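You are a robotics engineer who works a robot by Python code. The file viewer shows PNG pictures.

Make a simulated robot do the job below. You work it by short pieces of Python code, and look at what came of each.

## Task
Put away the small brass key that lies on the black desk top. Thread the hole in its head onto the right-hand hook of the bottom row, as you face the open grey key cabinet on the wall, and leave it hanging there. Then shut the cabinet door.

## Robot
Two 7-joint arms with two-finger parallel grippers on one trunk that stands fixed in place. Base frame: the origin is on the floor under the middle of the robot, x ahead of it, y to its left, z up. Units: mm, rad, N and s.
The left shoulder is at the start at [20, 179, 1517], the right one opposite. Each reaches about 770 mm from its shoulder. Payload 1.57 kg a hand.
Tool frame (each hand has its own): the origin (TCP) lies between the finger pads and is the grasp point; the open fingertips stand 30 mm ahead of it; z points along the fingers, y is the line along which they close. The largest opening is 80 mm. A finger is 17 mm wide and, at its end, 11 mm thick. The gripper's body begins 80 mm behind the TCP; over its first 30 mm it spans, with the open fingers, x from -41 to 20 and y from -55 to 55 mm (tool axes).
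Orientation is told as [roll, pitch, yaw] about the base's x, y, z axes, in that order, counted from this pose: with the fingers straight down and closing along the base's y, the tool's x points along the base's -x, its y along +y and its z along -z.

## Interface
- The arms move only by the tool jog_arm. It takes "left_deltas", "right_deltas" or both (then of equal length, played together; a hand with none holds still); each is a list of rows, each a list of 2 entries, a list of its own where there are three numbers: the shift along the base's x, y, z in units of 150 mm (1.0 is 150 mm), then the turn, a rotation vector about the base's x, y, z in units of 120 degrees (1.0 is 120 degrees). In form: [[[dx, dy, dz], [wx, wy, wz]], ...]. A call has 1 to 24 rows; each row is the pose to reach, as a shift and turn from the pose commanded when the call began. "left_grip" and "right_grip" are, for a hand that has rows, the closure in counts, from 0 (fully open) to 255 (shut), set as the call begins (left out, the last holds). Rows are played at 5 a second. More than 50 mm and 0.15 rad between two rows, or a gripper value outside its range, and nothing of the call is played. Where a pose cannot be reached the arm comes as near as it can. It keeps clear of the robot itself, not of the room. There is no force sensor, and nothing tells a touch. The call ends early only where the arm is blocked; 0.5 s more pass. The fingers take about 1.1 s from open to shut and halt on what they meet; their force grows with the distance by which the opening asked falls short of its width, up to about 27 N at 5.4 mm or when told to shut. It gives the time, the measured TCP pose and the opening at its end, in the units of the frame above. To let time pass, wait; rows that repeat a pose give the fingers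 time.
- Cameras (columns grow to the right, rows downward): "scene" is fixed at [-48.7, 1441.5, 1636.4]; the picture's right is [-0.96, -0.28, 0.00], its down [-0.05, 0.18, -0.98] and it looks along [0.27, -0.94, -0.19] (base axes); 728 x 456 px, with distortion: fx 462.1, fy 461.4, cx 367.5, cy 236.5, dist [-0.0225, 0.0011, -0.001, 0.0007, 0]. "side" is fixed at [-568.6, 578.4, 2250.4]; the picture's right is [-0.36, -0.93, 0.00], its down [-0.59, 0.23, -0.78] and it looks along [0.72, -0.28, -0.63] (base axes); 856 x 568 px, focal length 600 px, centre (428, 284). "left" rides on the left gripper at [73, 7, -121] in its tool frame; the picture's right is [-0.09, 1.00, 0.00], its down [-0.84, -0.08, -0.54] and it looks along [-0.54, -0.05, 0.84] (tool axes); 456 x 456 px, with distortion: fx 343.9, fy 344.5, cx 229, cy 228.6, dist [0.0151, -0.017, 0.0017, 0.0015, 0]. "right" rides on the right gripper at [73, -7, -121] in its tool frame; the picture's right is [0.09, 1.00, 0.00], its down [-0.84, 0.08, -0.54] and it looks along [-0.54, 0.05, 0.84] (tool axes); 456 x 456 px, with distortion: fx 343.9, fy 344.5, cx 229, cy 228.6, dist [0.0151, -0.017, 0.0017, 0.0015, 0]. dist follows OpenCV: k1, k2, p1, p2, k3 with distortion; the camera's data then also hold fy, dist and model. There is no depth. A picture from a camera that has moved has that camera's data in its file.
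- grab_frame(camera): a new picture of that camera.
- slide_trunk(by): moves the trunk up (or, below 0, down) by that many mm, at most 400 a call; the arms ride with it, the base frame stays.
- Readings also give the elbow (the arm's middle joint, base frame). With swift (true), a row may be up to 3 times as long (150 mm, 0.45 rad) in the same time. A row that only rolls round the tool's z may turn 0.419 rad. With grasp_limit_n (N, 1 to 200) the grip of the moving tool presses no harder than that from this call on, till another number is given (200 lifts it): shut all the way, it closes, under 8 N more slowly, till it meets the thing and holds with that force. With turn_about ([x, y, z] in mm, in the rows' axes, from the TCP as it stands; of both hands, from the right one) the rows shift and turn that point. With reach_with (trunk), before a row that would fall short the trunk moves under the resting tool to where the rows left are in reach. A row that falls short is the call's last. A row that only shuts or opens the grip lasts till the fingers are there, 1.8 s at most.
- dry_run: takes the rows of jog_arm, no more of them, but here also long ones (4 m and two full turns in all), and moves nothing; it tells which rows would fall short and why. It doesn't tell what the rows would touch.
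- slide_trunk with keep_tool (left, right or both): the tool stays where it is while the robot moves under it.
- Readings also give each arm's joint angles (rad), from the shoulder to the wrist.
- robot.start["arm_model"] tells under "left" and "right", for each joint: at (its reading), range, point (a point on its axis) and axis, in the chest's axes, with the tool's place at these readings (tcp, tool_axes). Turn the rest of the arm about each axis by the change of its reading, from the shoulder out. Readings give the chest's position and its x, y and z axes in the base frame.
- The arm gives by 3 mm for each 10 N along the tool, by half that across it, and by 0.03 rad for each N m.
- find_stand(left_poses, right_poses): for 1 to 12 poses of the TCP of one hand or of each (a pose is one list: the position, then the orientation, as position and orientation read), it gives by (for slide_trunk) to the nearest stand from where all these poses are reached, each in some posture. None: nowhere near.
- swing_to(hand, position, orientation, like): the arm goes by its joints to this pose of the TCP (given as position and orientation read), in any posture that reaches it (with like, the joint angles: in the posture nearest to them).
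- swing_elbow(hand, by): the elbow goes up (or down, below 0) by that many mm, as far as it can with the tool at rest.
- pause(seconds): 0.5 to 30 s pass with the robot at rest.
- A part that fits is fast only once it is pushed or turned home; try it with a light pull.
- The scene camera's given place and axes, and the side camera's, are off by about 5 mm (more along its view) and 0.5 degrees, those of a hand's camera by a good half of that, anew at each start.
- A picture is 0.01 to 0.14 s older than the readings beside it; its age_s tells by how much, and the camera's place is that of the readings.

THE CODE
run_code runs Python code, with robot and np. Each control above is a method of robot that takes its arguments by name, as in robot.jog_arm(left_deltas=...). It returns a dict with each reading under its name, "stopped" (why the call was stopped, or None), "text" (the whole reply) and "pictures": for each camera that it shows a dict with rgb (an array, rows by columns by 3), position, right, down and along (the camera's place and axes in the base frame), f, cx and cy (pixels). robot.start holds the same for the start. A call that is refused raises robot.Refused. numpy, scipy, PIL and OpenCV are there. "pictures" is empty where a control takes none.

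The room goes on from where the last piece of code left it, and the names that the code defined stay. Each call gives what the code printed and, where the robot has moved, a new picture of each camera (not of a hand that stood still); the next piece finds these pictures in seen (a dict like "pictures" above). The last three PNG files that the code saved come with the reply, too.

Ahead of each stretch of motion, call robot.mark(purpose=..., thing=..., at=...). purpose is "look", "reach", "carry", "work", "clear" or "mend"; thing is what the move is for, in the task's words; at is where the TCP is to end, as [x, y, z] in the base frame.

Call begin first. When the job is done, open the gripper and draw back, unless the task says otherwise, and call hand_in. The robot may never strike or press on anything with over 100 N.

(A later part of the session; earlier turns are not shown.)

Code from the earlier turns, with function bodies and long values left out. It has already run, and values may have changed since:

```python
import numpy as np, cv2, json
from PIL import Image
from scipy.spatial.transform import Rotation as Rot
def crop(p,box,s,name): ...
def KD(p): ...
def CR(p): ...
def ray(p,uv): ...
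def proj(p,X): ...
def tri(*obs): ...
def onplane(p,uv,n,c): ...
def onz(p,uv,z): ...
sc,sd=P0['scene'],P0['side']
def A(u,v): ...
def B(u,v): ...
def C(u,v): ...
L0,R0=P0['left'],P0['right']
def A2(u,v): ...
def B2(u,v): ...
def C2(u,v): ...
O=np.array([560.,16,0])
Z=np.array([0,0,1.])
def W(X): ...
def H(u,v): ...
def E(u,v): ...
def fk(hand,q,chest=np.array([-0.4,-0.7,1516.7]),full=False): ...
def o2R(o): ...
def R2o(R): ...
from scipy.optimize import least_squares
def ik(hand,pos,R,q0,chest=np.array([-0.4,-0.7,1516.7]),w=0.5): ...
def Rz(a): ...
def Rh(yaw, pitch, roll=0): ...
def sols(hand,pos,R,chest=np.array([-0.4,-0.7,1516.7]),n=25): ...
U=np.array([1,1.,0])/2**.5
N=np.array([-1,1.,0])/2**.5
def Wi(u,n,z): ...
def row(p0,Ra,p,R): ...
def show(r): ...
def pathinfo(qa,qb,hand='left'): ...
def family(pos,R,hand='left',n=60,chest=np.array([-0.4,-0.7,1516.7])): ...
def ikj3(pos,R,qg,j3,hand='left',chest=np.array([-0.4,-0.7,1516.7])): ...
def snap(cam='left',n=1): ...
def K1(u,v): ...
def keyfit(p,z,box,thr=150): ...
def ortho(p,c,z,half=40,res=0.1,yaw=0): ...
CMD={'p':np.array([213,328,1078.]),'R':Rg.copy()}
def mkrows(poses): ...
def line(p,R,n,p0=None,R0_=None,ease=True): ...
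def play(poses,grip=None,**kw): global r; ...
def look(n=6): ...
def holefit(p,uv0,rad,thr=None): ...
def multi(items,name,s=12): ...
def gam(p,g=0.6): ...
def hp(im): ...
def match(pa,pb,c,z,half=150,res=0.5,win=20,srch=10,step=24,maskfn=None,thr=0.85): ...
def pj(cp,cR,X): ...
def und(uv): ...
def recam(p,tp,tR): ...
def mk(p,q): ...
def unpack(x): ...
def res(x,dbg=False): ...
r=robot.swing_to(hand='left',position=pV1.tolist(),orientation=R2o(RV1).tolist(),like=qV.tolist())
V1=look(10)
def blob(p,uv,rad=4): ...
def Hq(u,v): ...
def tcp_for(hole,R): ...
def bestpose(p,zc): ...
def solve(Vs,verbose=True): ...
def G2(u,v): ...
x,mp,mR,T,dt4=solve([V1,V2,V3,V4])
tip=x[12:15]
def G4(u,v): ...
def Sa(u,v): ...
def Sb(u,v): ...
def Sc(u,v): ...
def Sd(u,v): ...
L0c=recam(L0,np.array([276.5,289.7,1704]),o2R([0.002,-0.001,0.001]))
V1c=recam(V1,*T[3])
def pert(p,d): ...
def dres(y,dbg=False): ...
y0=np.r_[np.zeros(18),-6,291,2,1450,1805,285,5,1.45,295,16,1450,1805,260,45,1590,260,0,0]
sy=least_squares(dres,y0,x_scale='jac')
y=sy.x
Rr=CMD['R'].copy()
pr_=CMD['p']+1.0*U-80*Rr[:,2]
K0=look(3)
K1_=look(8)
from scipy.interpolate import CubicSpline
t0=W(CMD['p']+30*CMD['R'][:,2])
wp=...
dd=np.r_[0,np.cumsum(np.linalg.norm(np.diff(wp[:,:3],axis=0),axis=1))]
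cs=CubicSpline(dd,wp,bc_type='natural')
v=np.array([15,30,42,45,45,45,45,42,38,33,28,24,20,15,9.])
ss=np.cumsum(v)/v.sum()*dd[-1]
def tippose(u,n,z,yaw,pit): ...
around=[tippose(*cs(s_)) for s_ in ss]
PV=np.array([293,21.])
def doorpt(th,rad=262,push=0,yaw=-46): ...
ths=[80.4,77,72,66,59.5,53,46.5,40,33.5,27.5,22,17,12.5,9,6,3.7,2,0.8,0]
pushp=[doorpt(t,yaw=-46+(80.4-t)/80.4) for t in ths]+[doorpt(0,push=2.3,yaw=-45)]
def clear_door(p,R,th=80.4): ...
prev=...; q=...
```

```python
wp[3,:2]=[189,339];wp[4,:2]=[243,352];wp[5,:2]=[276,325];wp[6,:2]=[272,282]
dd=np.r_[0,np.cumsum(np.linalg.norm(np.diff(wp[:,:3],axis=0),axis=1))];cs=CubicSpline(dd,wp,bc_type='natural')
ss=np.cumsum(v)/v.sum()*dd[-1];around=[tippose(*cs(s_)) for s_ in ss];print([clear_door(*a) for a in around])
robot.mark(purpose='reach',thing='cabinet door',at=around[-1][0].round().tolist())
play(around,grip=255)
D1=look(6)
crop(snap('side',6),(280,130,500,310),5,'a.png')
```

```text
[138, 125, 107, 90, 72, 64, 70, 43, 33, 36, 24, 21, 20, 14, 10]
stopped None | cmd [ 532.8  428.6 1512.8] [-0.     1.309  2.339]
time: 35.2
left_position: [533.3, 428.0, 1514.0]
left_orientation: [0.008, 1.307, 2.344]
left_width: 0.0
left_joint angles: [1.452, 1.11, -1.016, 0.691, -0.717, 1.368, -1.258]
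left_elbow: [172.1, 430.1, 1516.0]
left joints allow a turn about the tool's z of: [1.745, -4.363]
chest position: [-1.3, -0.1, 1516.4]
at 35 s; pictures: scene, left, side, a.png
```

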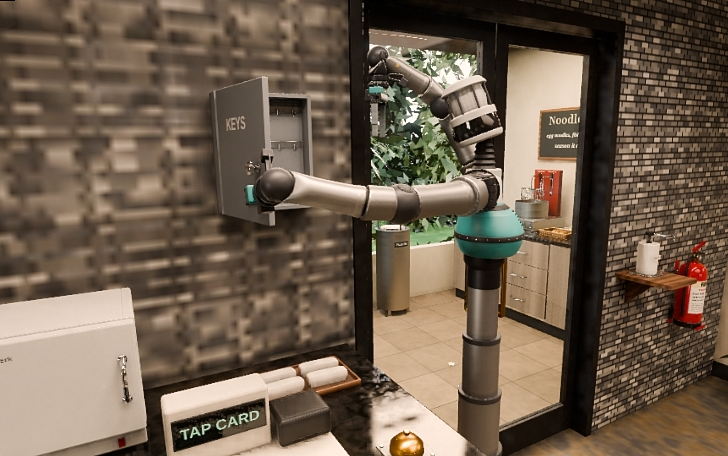

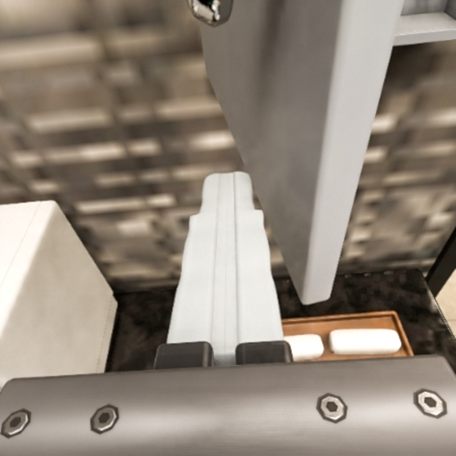

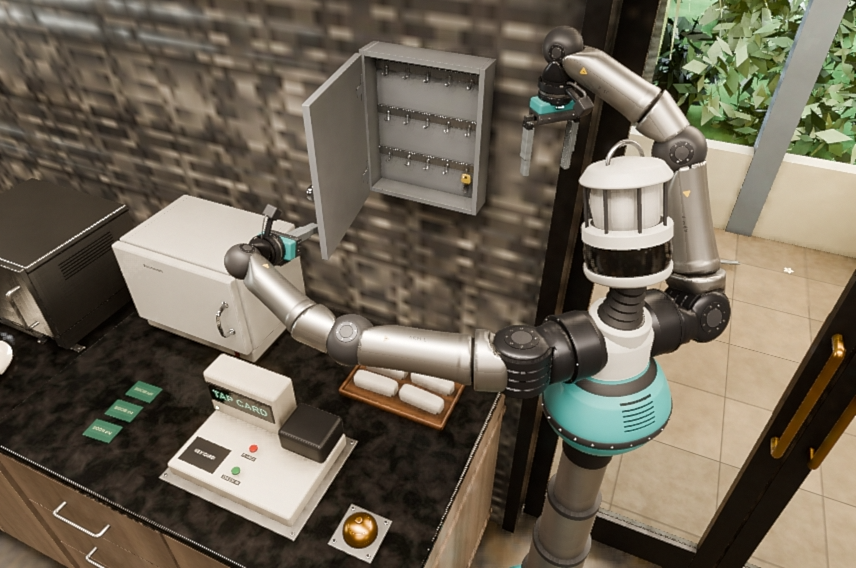

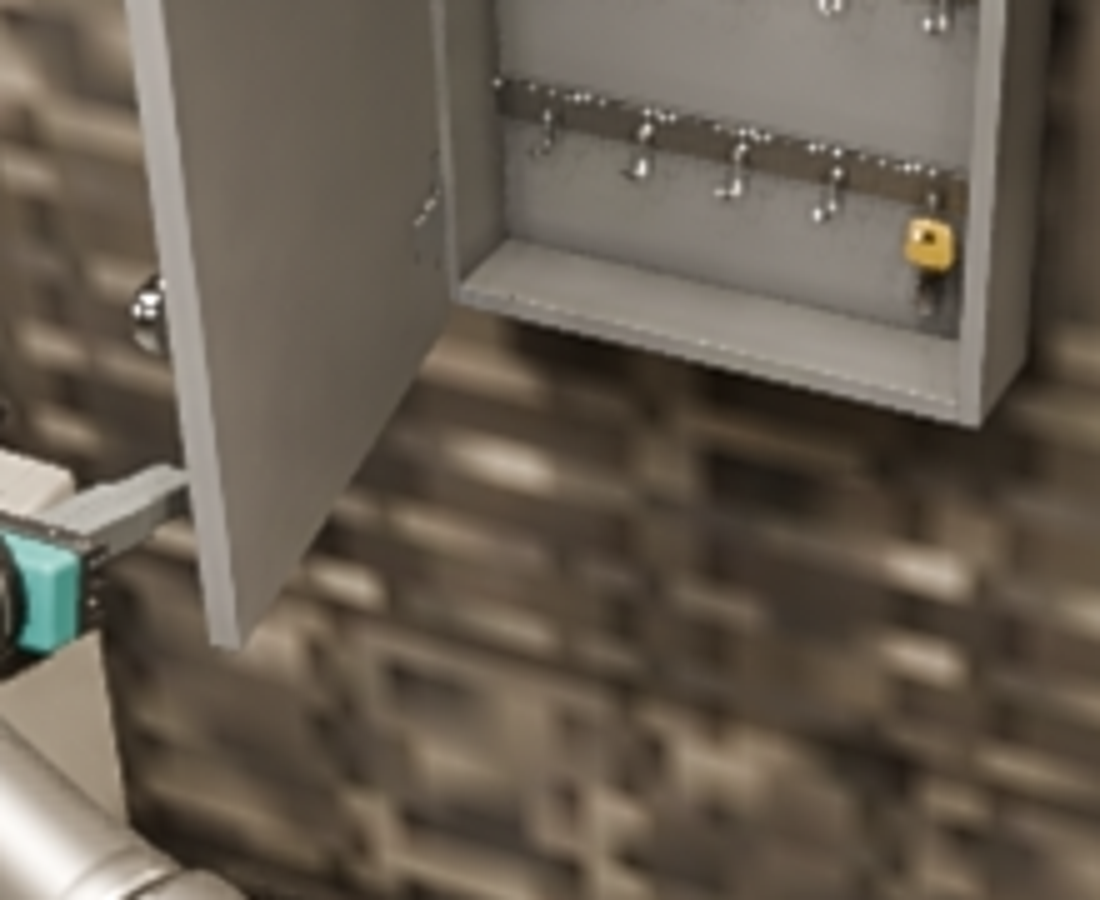

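```python
D1['bp'],D1['bR']=bestpose(D1,1516.4);D1c=recam(D1,D1['bp'],D1['bR'])
for nm,q in (('outer bottom free',(302,304.5)),('inner bottom free',(330,299.5)),('outer bottom hinge',(209,80)),('mid',(245,170))): print(nm,W(onz(D1c,q,1451)))
print('cab floor front',W(onz(D1c,(456,39),1450)),W(onz(D1c,(393,45),1450)))
print([W(onplane(D1c,q,N,O@N+314)) for q in ((341,0),(404,0))])
print(robot.dry_run(left_deltas=mkrows(pushp))['text'])
```

```text
outer bottom free [ 238.6  316.1 1451. ]
inner bottom free [ 223.6  314.5 1451. ]
outer bottom hinge [ 286.6   44.9 1451. ]
mid [ 260.   200.3 1451. ]
cab floor front [  10.7    5.1 1450. ] [  79.6    4.2 1450. ]
[array([ 239.3,  314. , 1589.3]), array([ 224.3,  314. , 1587.9])]
every row is in reach
at 35 s; pictures: scene, side
```

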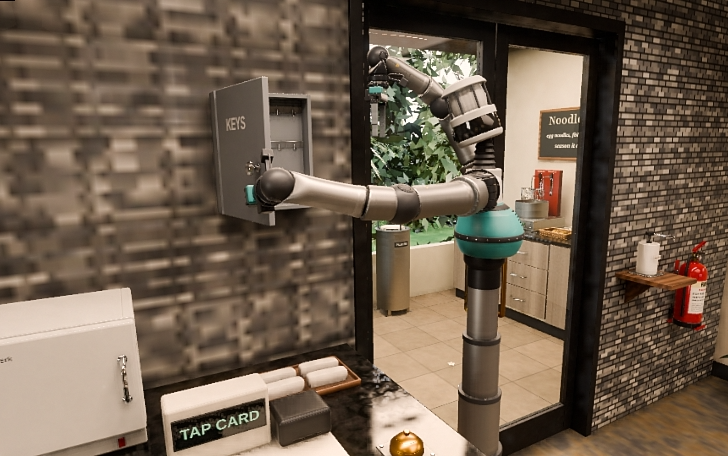

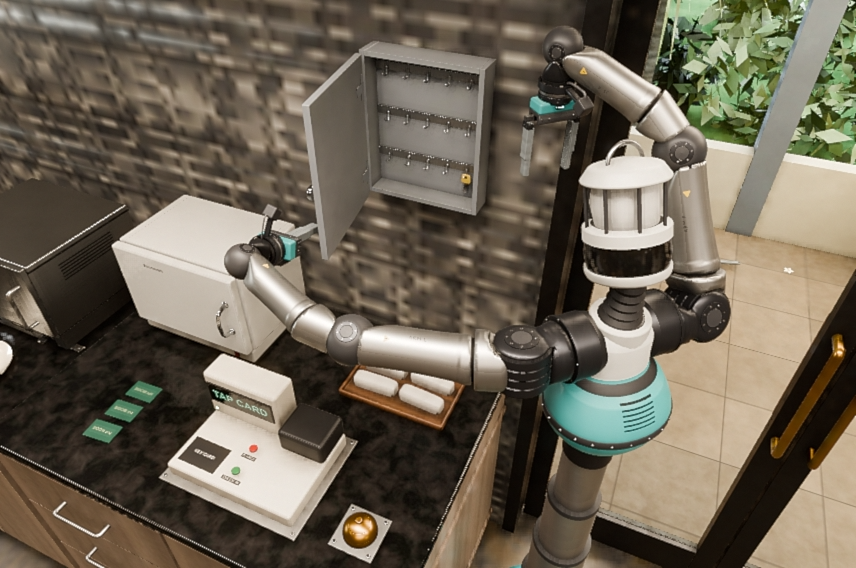

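```python
pushp[-1]=doorpt(0,push=1.8,yaw=-45)
robot.mark(purpose='work',thing='shut the cabinet door',at=pushp[-1][0].round().tolist())
play(pushp)
D2=look(6);D2['bp'],D2['bR']=bestpose(D2,r['chest position'][2]);print('lag (u,n,z)',W(D2['bp'])-W(CMD['p']),W(D2['bp']+30*D2['bR'][:,2]))
crop(snap('side',6),(340,30,510,230),5,'a.png')
crop(snap('right',6),(195,230,400,390),5,'b.png')
```

```text
stopped None | cmd [ 555.    79.  1512.8] [-0.     1.309  2.356]
time: 39.4
left_position: [548.0, 82.5, 1513.1]
left_orientation: [0.008, 1.307, 2.362]
left_width: 0.0
left_joint angles: [1.48, 0.951, -1.29, 1.792, -1.672, 0.482, 0.099]
left_elbow: [212.9, 400.4, 1507.4]
left joints allow a turn about the tool's z of: [3.142, -2.967]
chest position: [-1.5, 2.4, 1518.6]
lag (u,n,z) [-1.5  5.7 -1.1] [  39.5   24.9 1503.9]
at 39 s; pictures: scene, right, left, side, a.png, b.png
```

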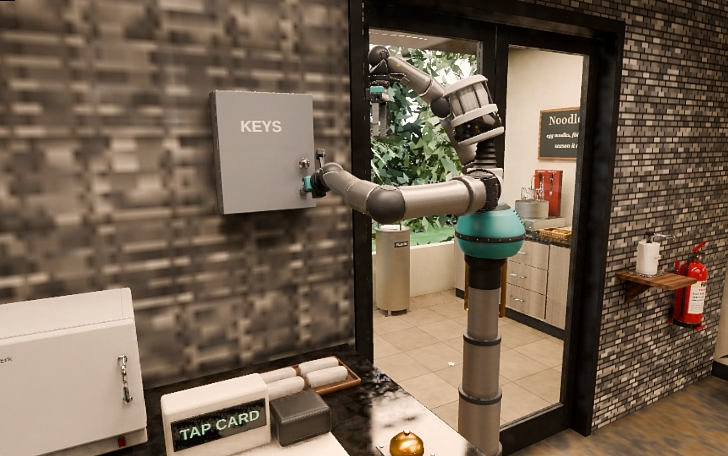

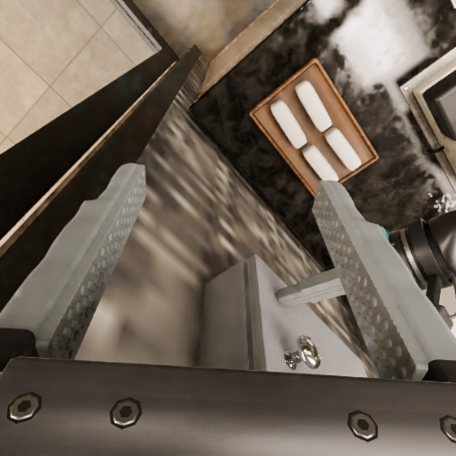

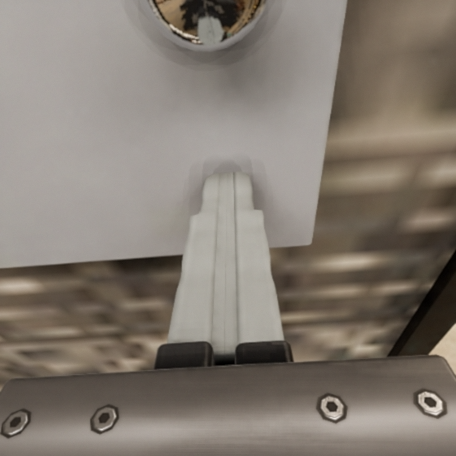

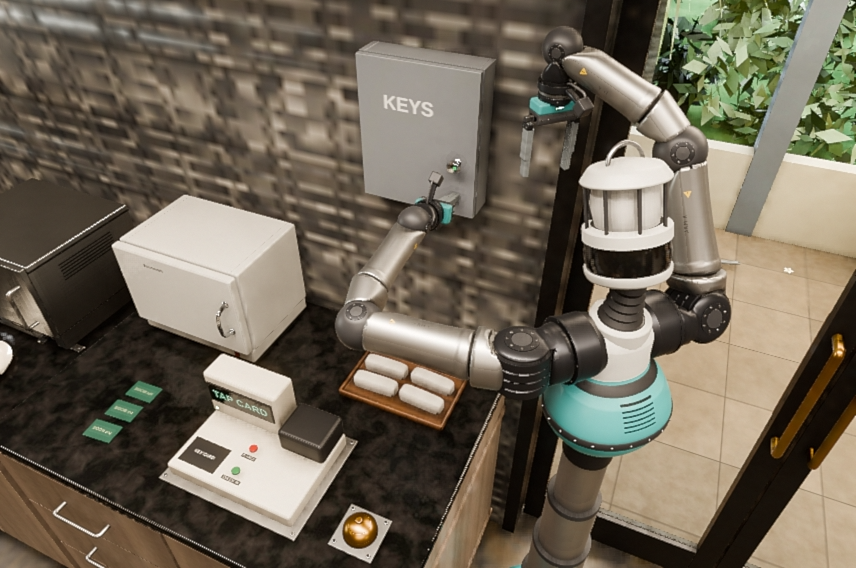

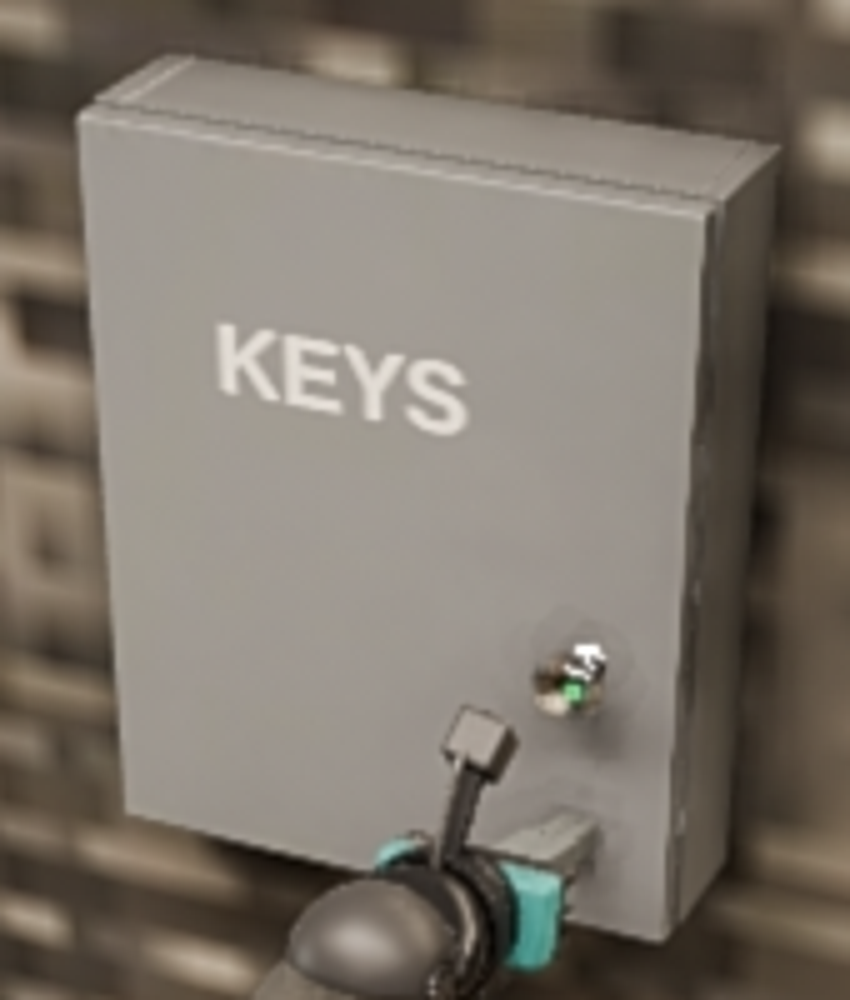

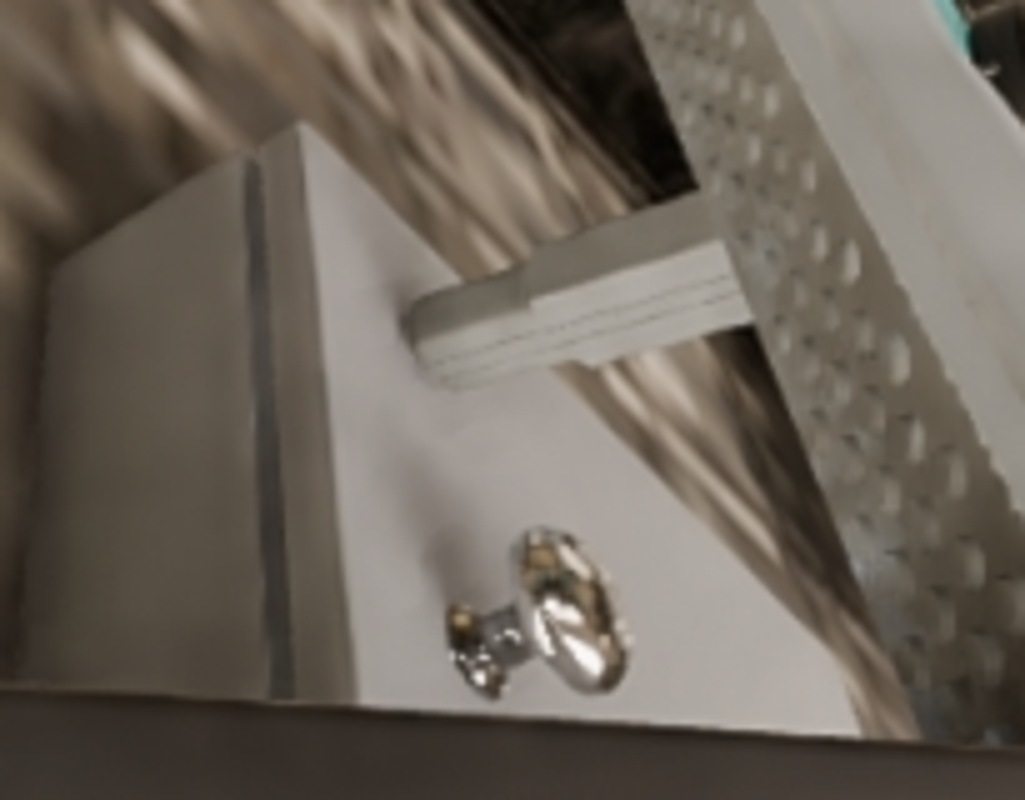

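```python
D2c=recam(D2,D2['bp'],D2['bR'])
def edge_v(p,us,vf,hw=5):
    g=p['rgb'].astype(float);g=g[...,2];out=[]
    for u in us:
        v0=int(round(vf(u)));col=g[v0-hw:v0+hw+1,u-1:u+2].mean(1);d=np.abs(np.diff(col));k=d.argmax()
        if 0<k<len(d)-1: out.append((u,v0-hw+k+.5+(d[k+1]-d[k-1])/(d[k-1]+d[k]+d[k+1])))
    return out
e=edge_v(D2,list(range(4,176,6))+list(range(276,308,4)),lambda u:268-u*23.5/312)
P=np.array([W(onz(D2c,q,1451)) for q in e]);c=np.polyfit(P[:,0],P[:,1],1);print('door bottom edge slope deg',np.degrees(c[0]),'n at u=0',c[1],np.std(P[:,1]-np.polyval(c,P[:,0])))
K1_['bp'],K1_['bR']=bestpose(K1_,1516);Kc=recam(K1_,K1_['bp'],K1_['bR'])
e=edge_v(K1_,list(range(4,136,6))+list(range(200,258,4)),lambda u:249.5-u*21/262,3)
P=np.array([W(onz(Kc,q,1449.6)) for q in e]);c=np.polyfit(P[:,0],P[:,1],1);print('cabinet bottom edge slope deg',np.degrees(c[0]),'n at u=0',c[1],np.std(P[:,1]-np.polyval(c,P[:,0])))
Sx=snap('side',16);crop(Sx,(350,35,500,85),8,'a.png')
Sy=snap('scene',16);crop(Sy,(203,82,325,222),7,'b.png')
```

```text
door bottom edge slope deg 0.12791168450714824 n at u=0 21.114051606421253 0.12118181397505731
cabinet bottom edge slope deg -0.005175190629093919 n at u=0 2.0328447592005534 0.10150539913511279
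at 39 s; pictures: a.png, b.png
```

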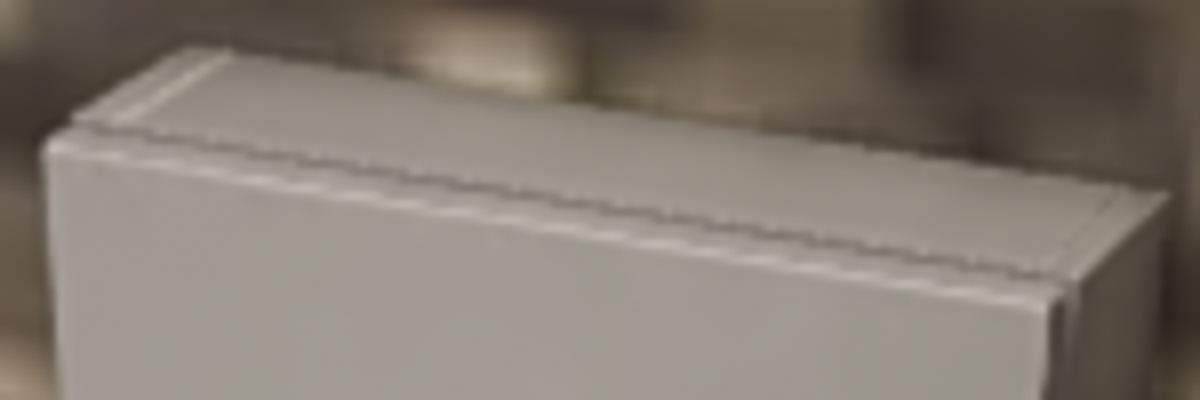

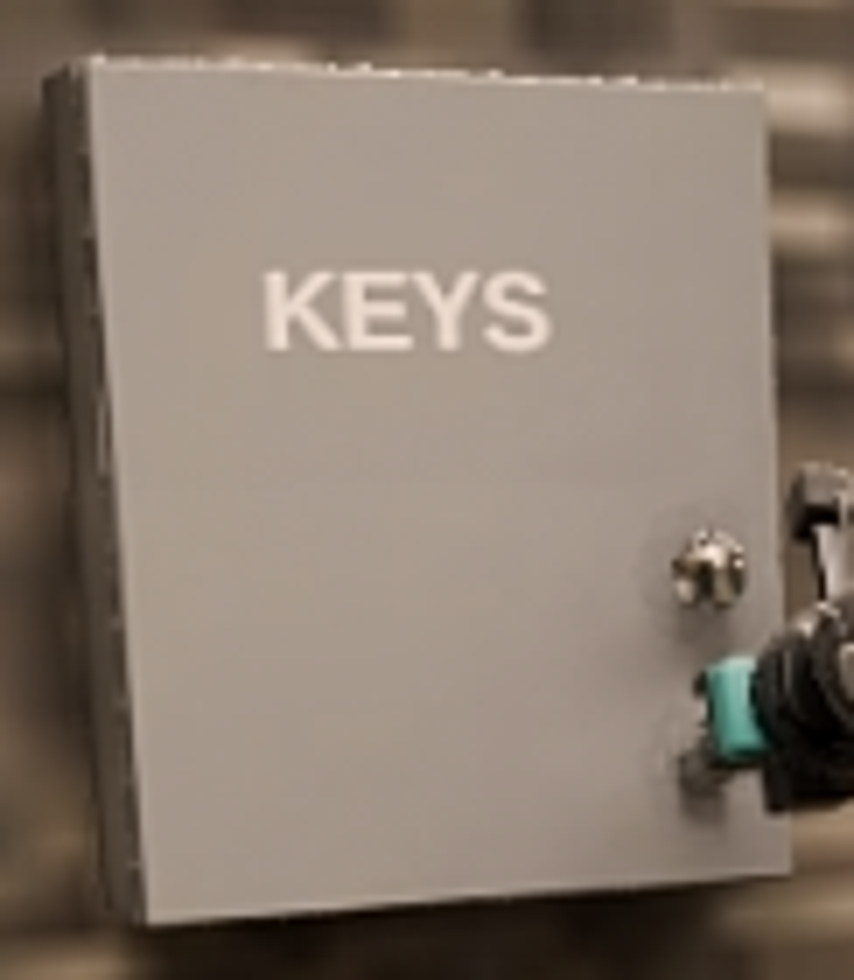

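```python
pe=CMD['p']+140*N+12*Z
robot.mark(purpose='clear',thing='cabinet door',at=pe.round().tolist())
play(line(pe,CMD['R'],6),grip=0)
D3=look(6);D3['bp'],D3['bR']=bestpose(D3,r['chest position'][2]);D3c=recam(D3,D3['bp'],D3['bR'])
print(proj(D3c,[Wi(u_,21.2,1451) for u_ in (-5,60,120,180)]))
Sx2=snap('side',16);Rz2=snap('right',8)
crop(Sx2,(350,35,500,85),8,'a.png');crop(Rz2,(195,230,400,390),5,'b.png')
```

```text
stopped None | cmd [ 456.   178.  1524.8] [-0.     1.309  2.356]
time: 41.2
left_position: [455.5, 176.9, 1522.6]
left_orientation: [0.007, 1.307, 2.364]
left_width: 79.9
left_joint angles: [1.393, 1.421, -1.161, 2.098, -1.267, 0.489, -0.209]
left_elbow: [88.1, 463.4, 1519.9]
left joints allow a turn about the tool's z of: [2.793, -3.142]
chest position: [-0.5, 0.1, 1519.9]
[[281.24382483 135.7881974 ]
 [208.08101666 142.16469898]
 [141.94378872 147.89474596]
 [ 76.98696748 153.5245687 ]]
at 41 s; pictures: scene, right, left, side, a.png, b.png
```

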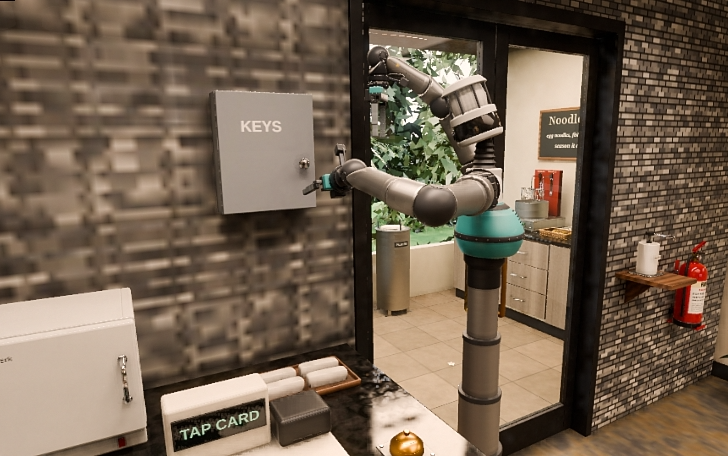

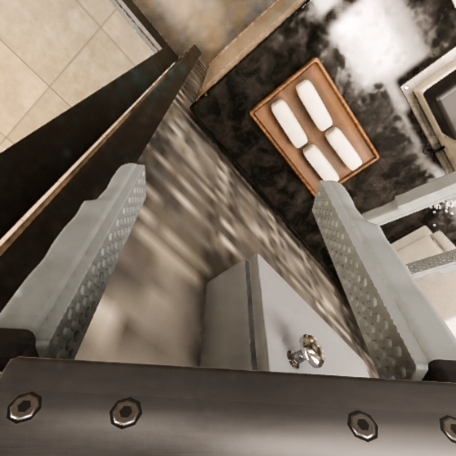

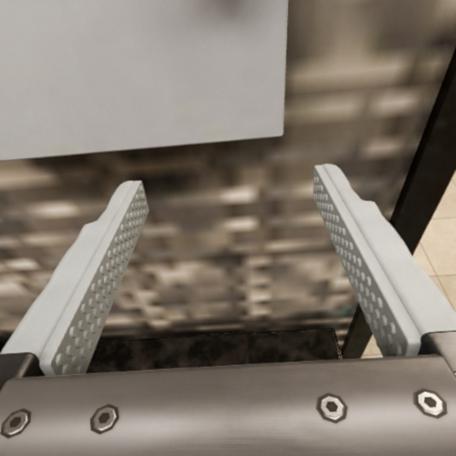

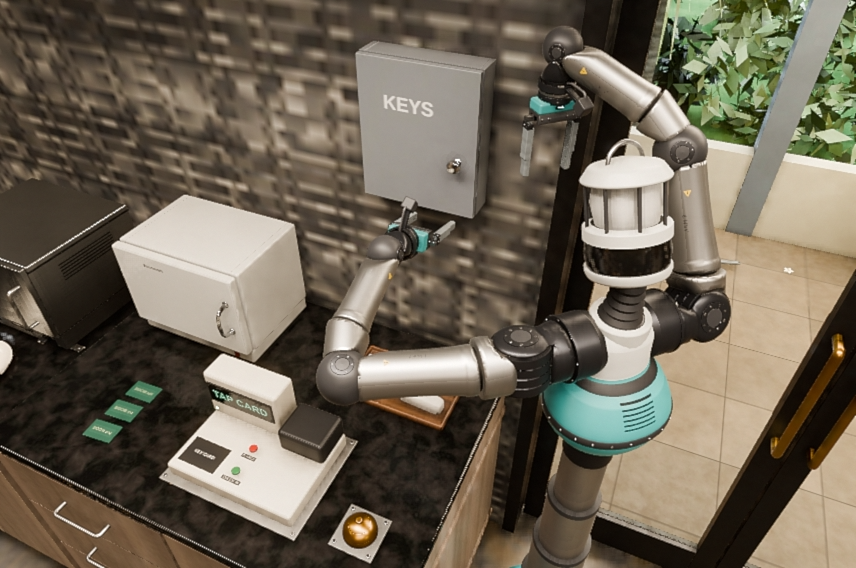

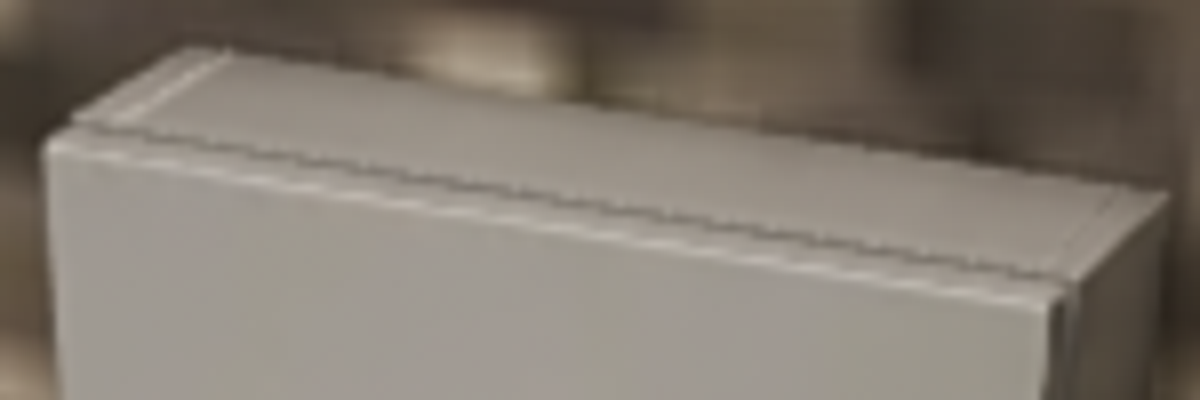

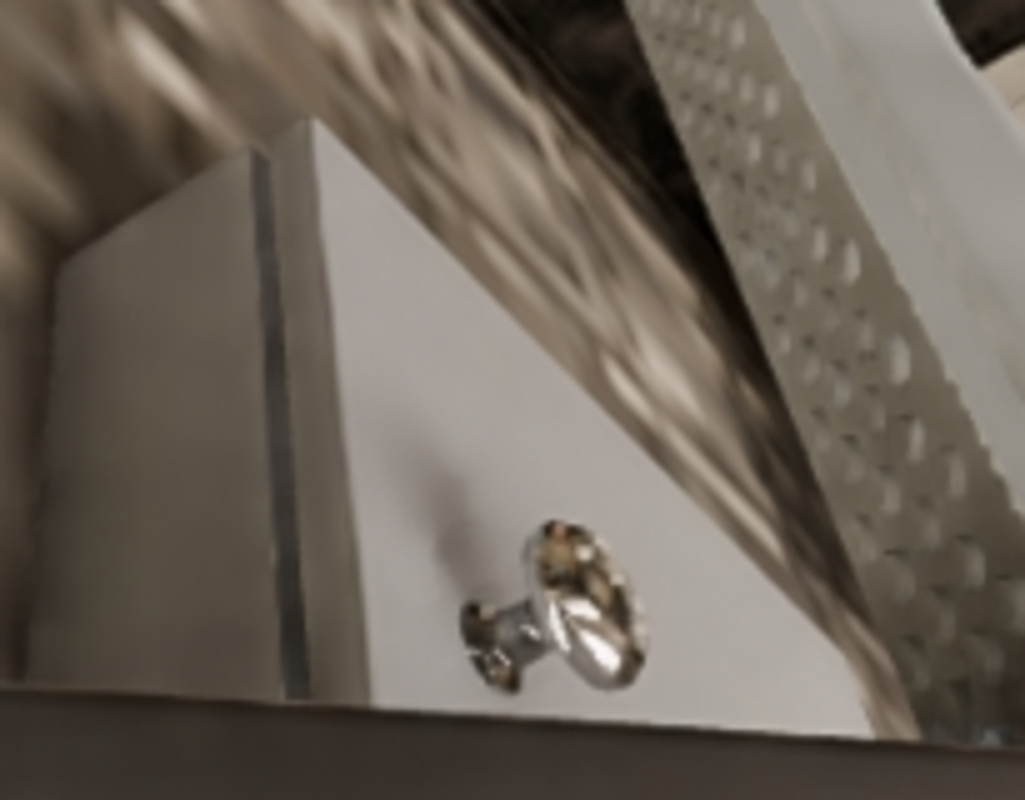

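```python
e=edge_v(D3,list(range(4,278,6)),lambda u:160-u*24.5/283)
P=np.array([W(onz(D3c,q,1451)) for q in e]);c=np.polyfit(P[:,0],P[:,1],1);print('door slope deg',np.degrees(c[0]),'n at u=0',c[1])
d=np.abs(Sx2['rgb'].astype(int)-sd['rgb'].astype(int)).max(2)
Image.fromarray(np.clip(d*3,0,255).astype(np.uint8)).save('a.png')
```

```text
door slope deg 0.028039232325092426 n at u=0 21.15260223658239
at 41 s; pictures: a.png
```

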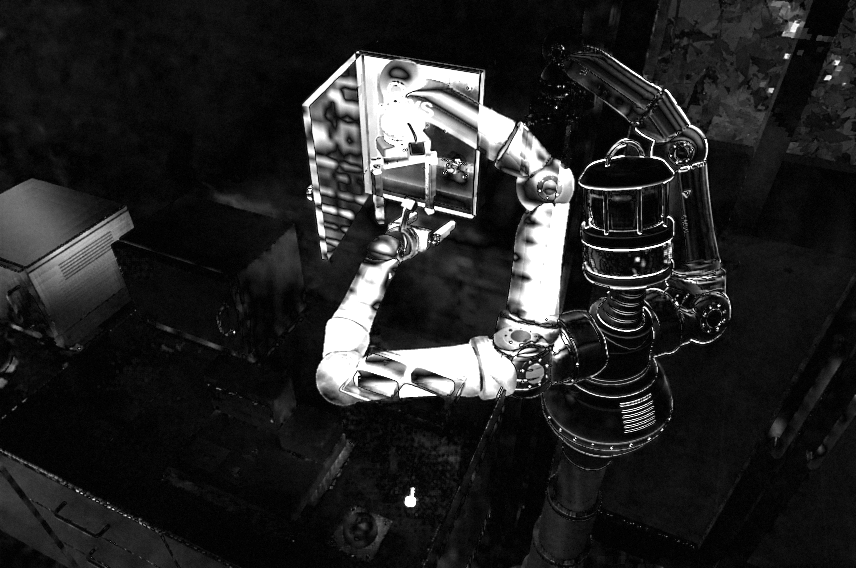

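Request:
hand_in()

```text
Handed in.
```

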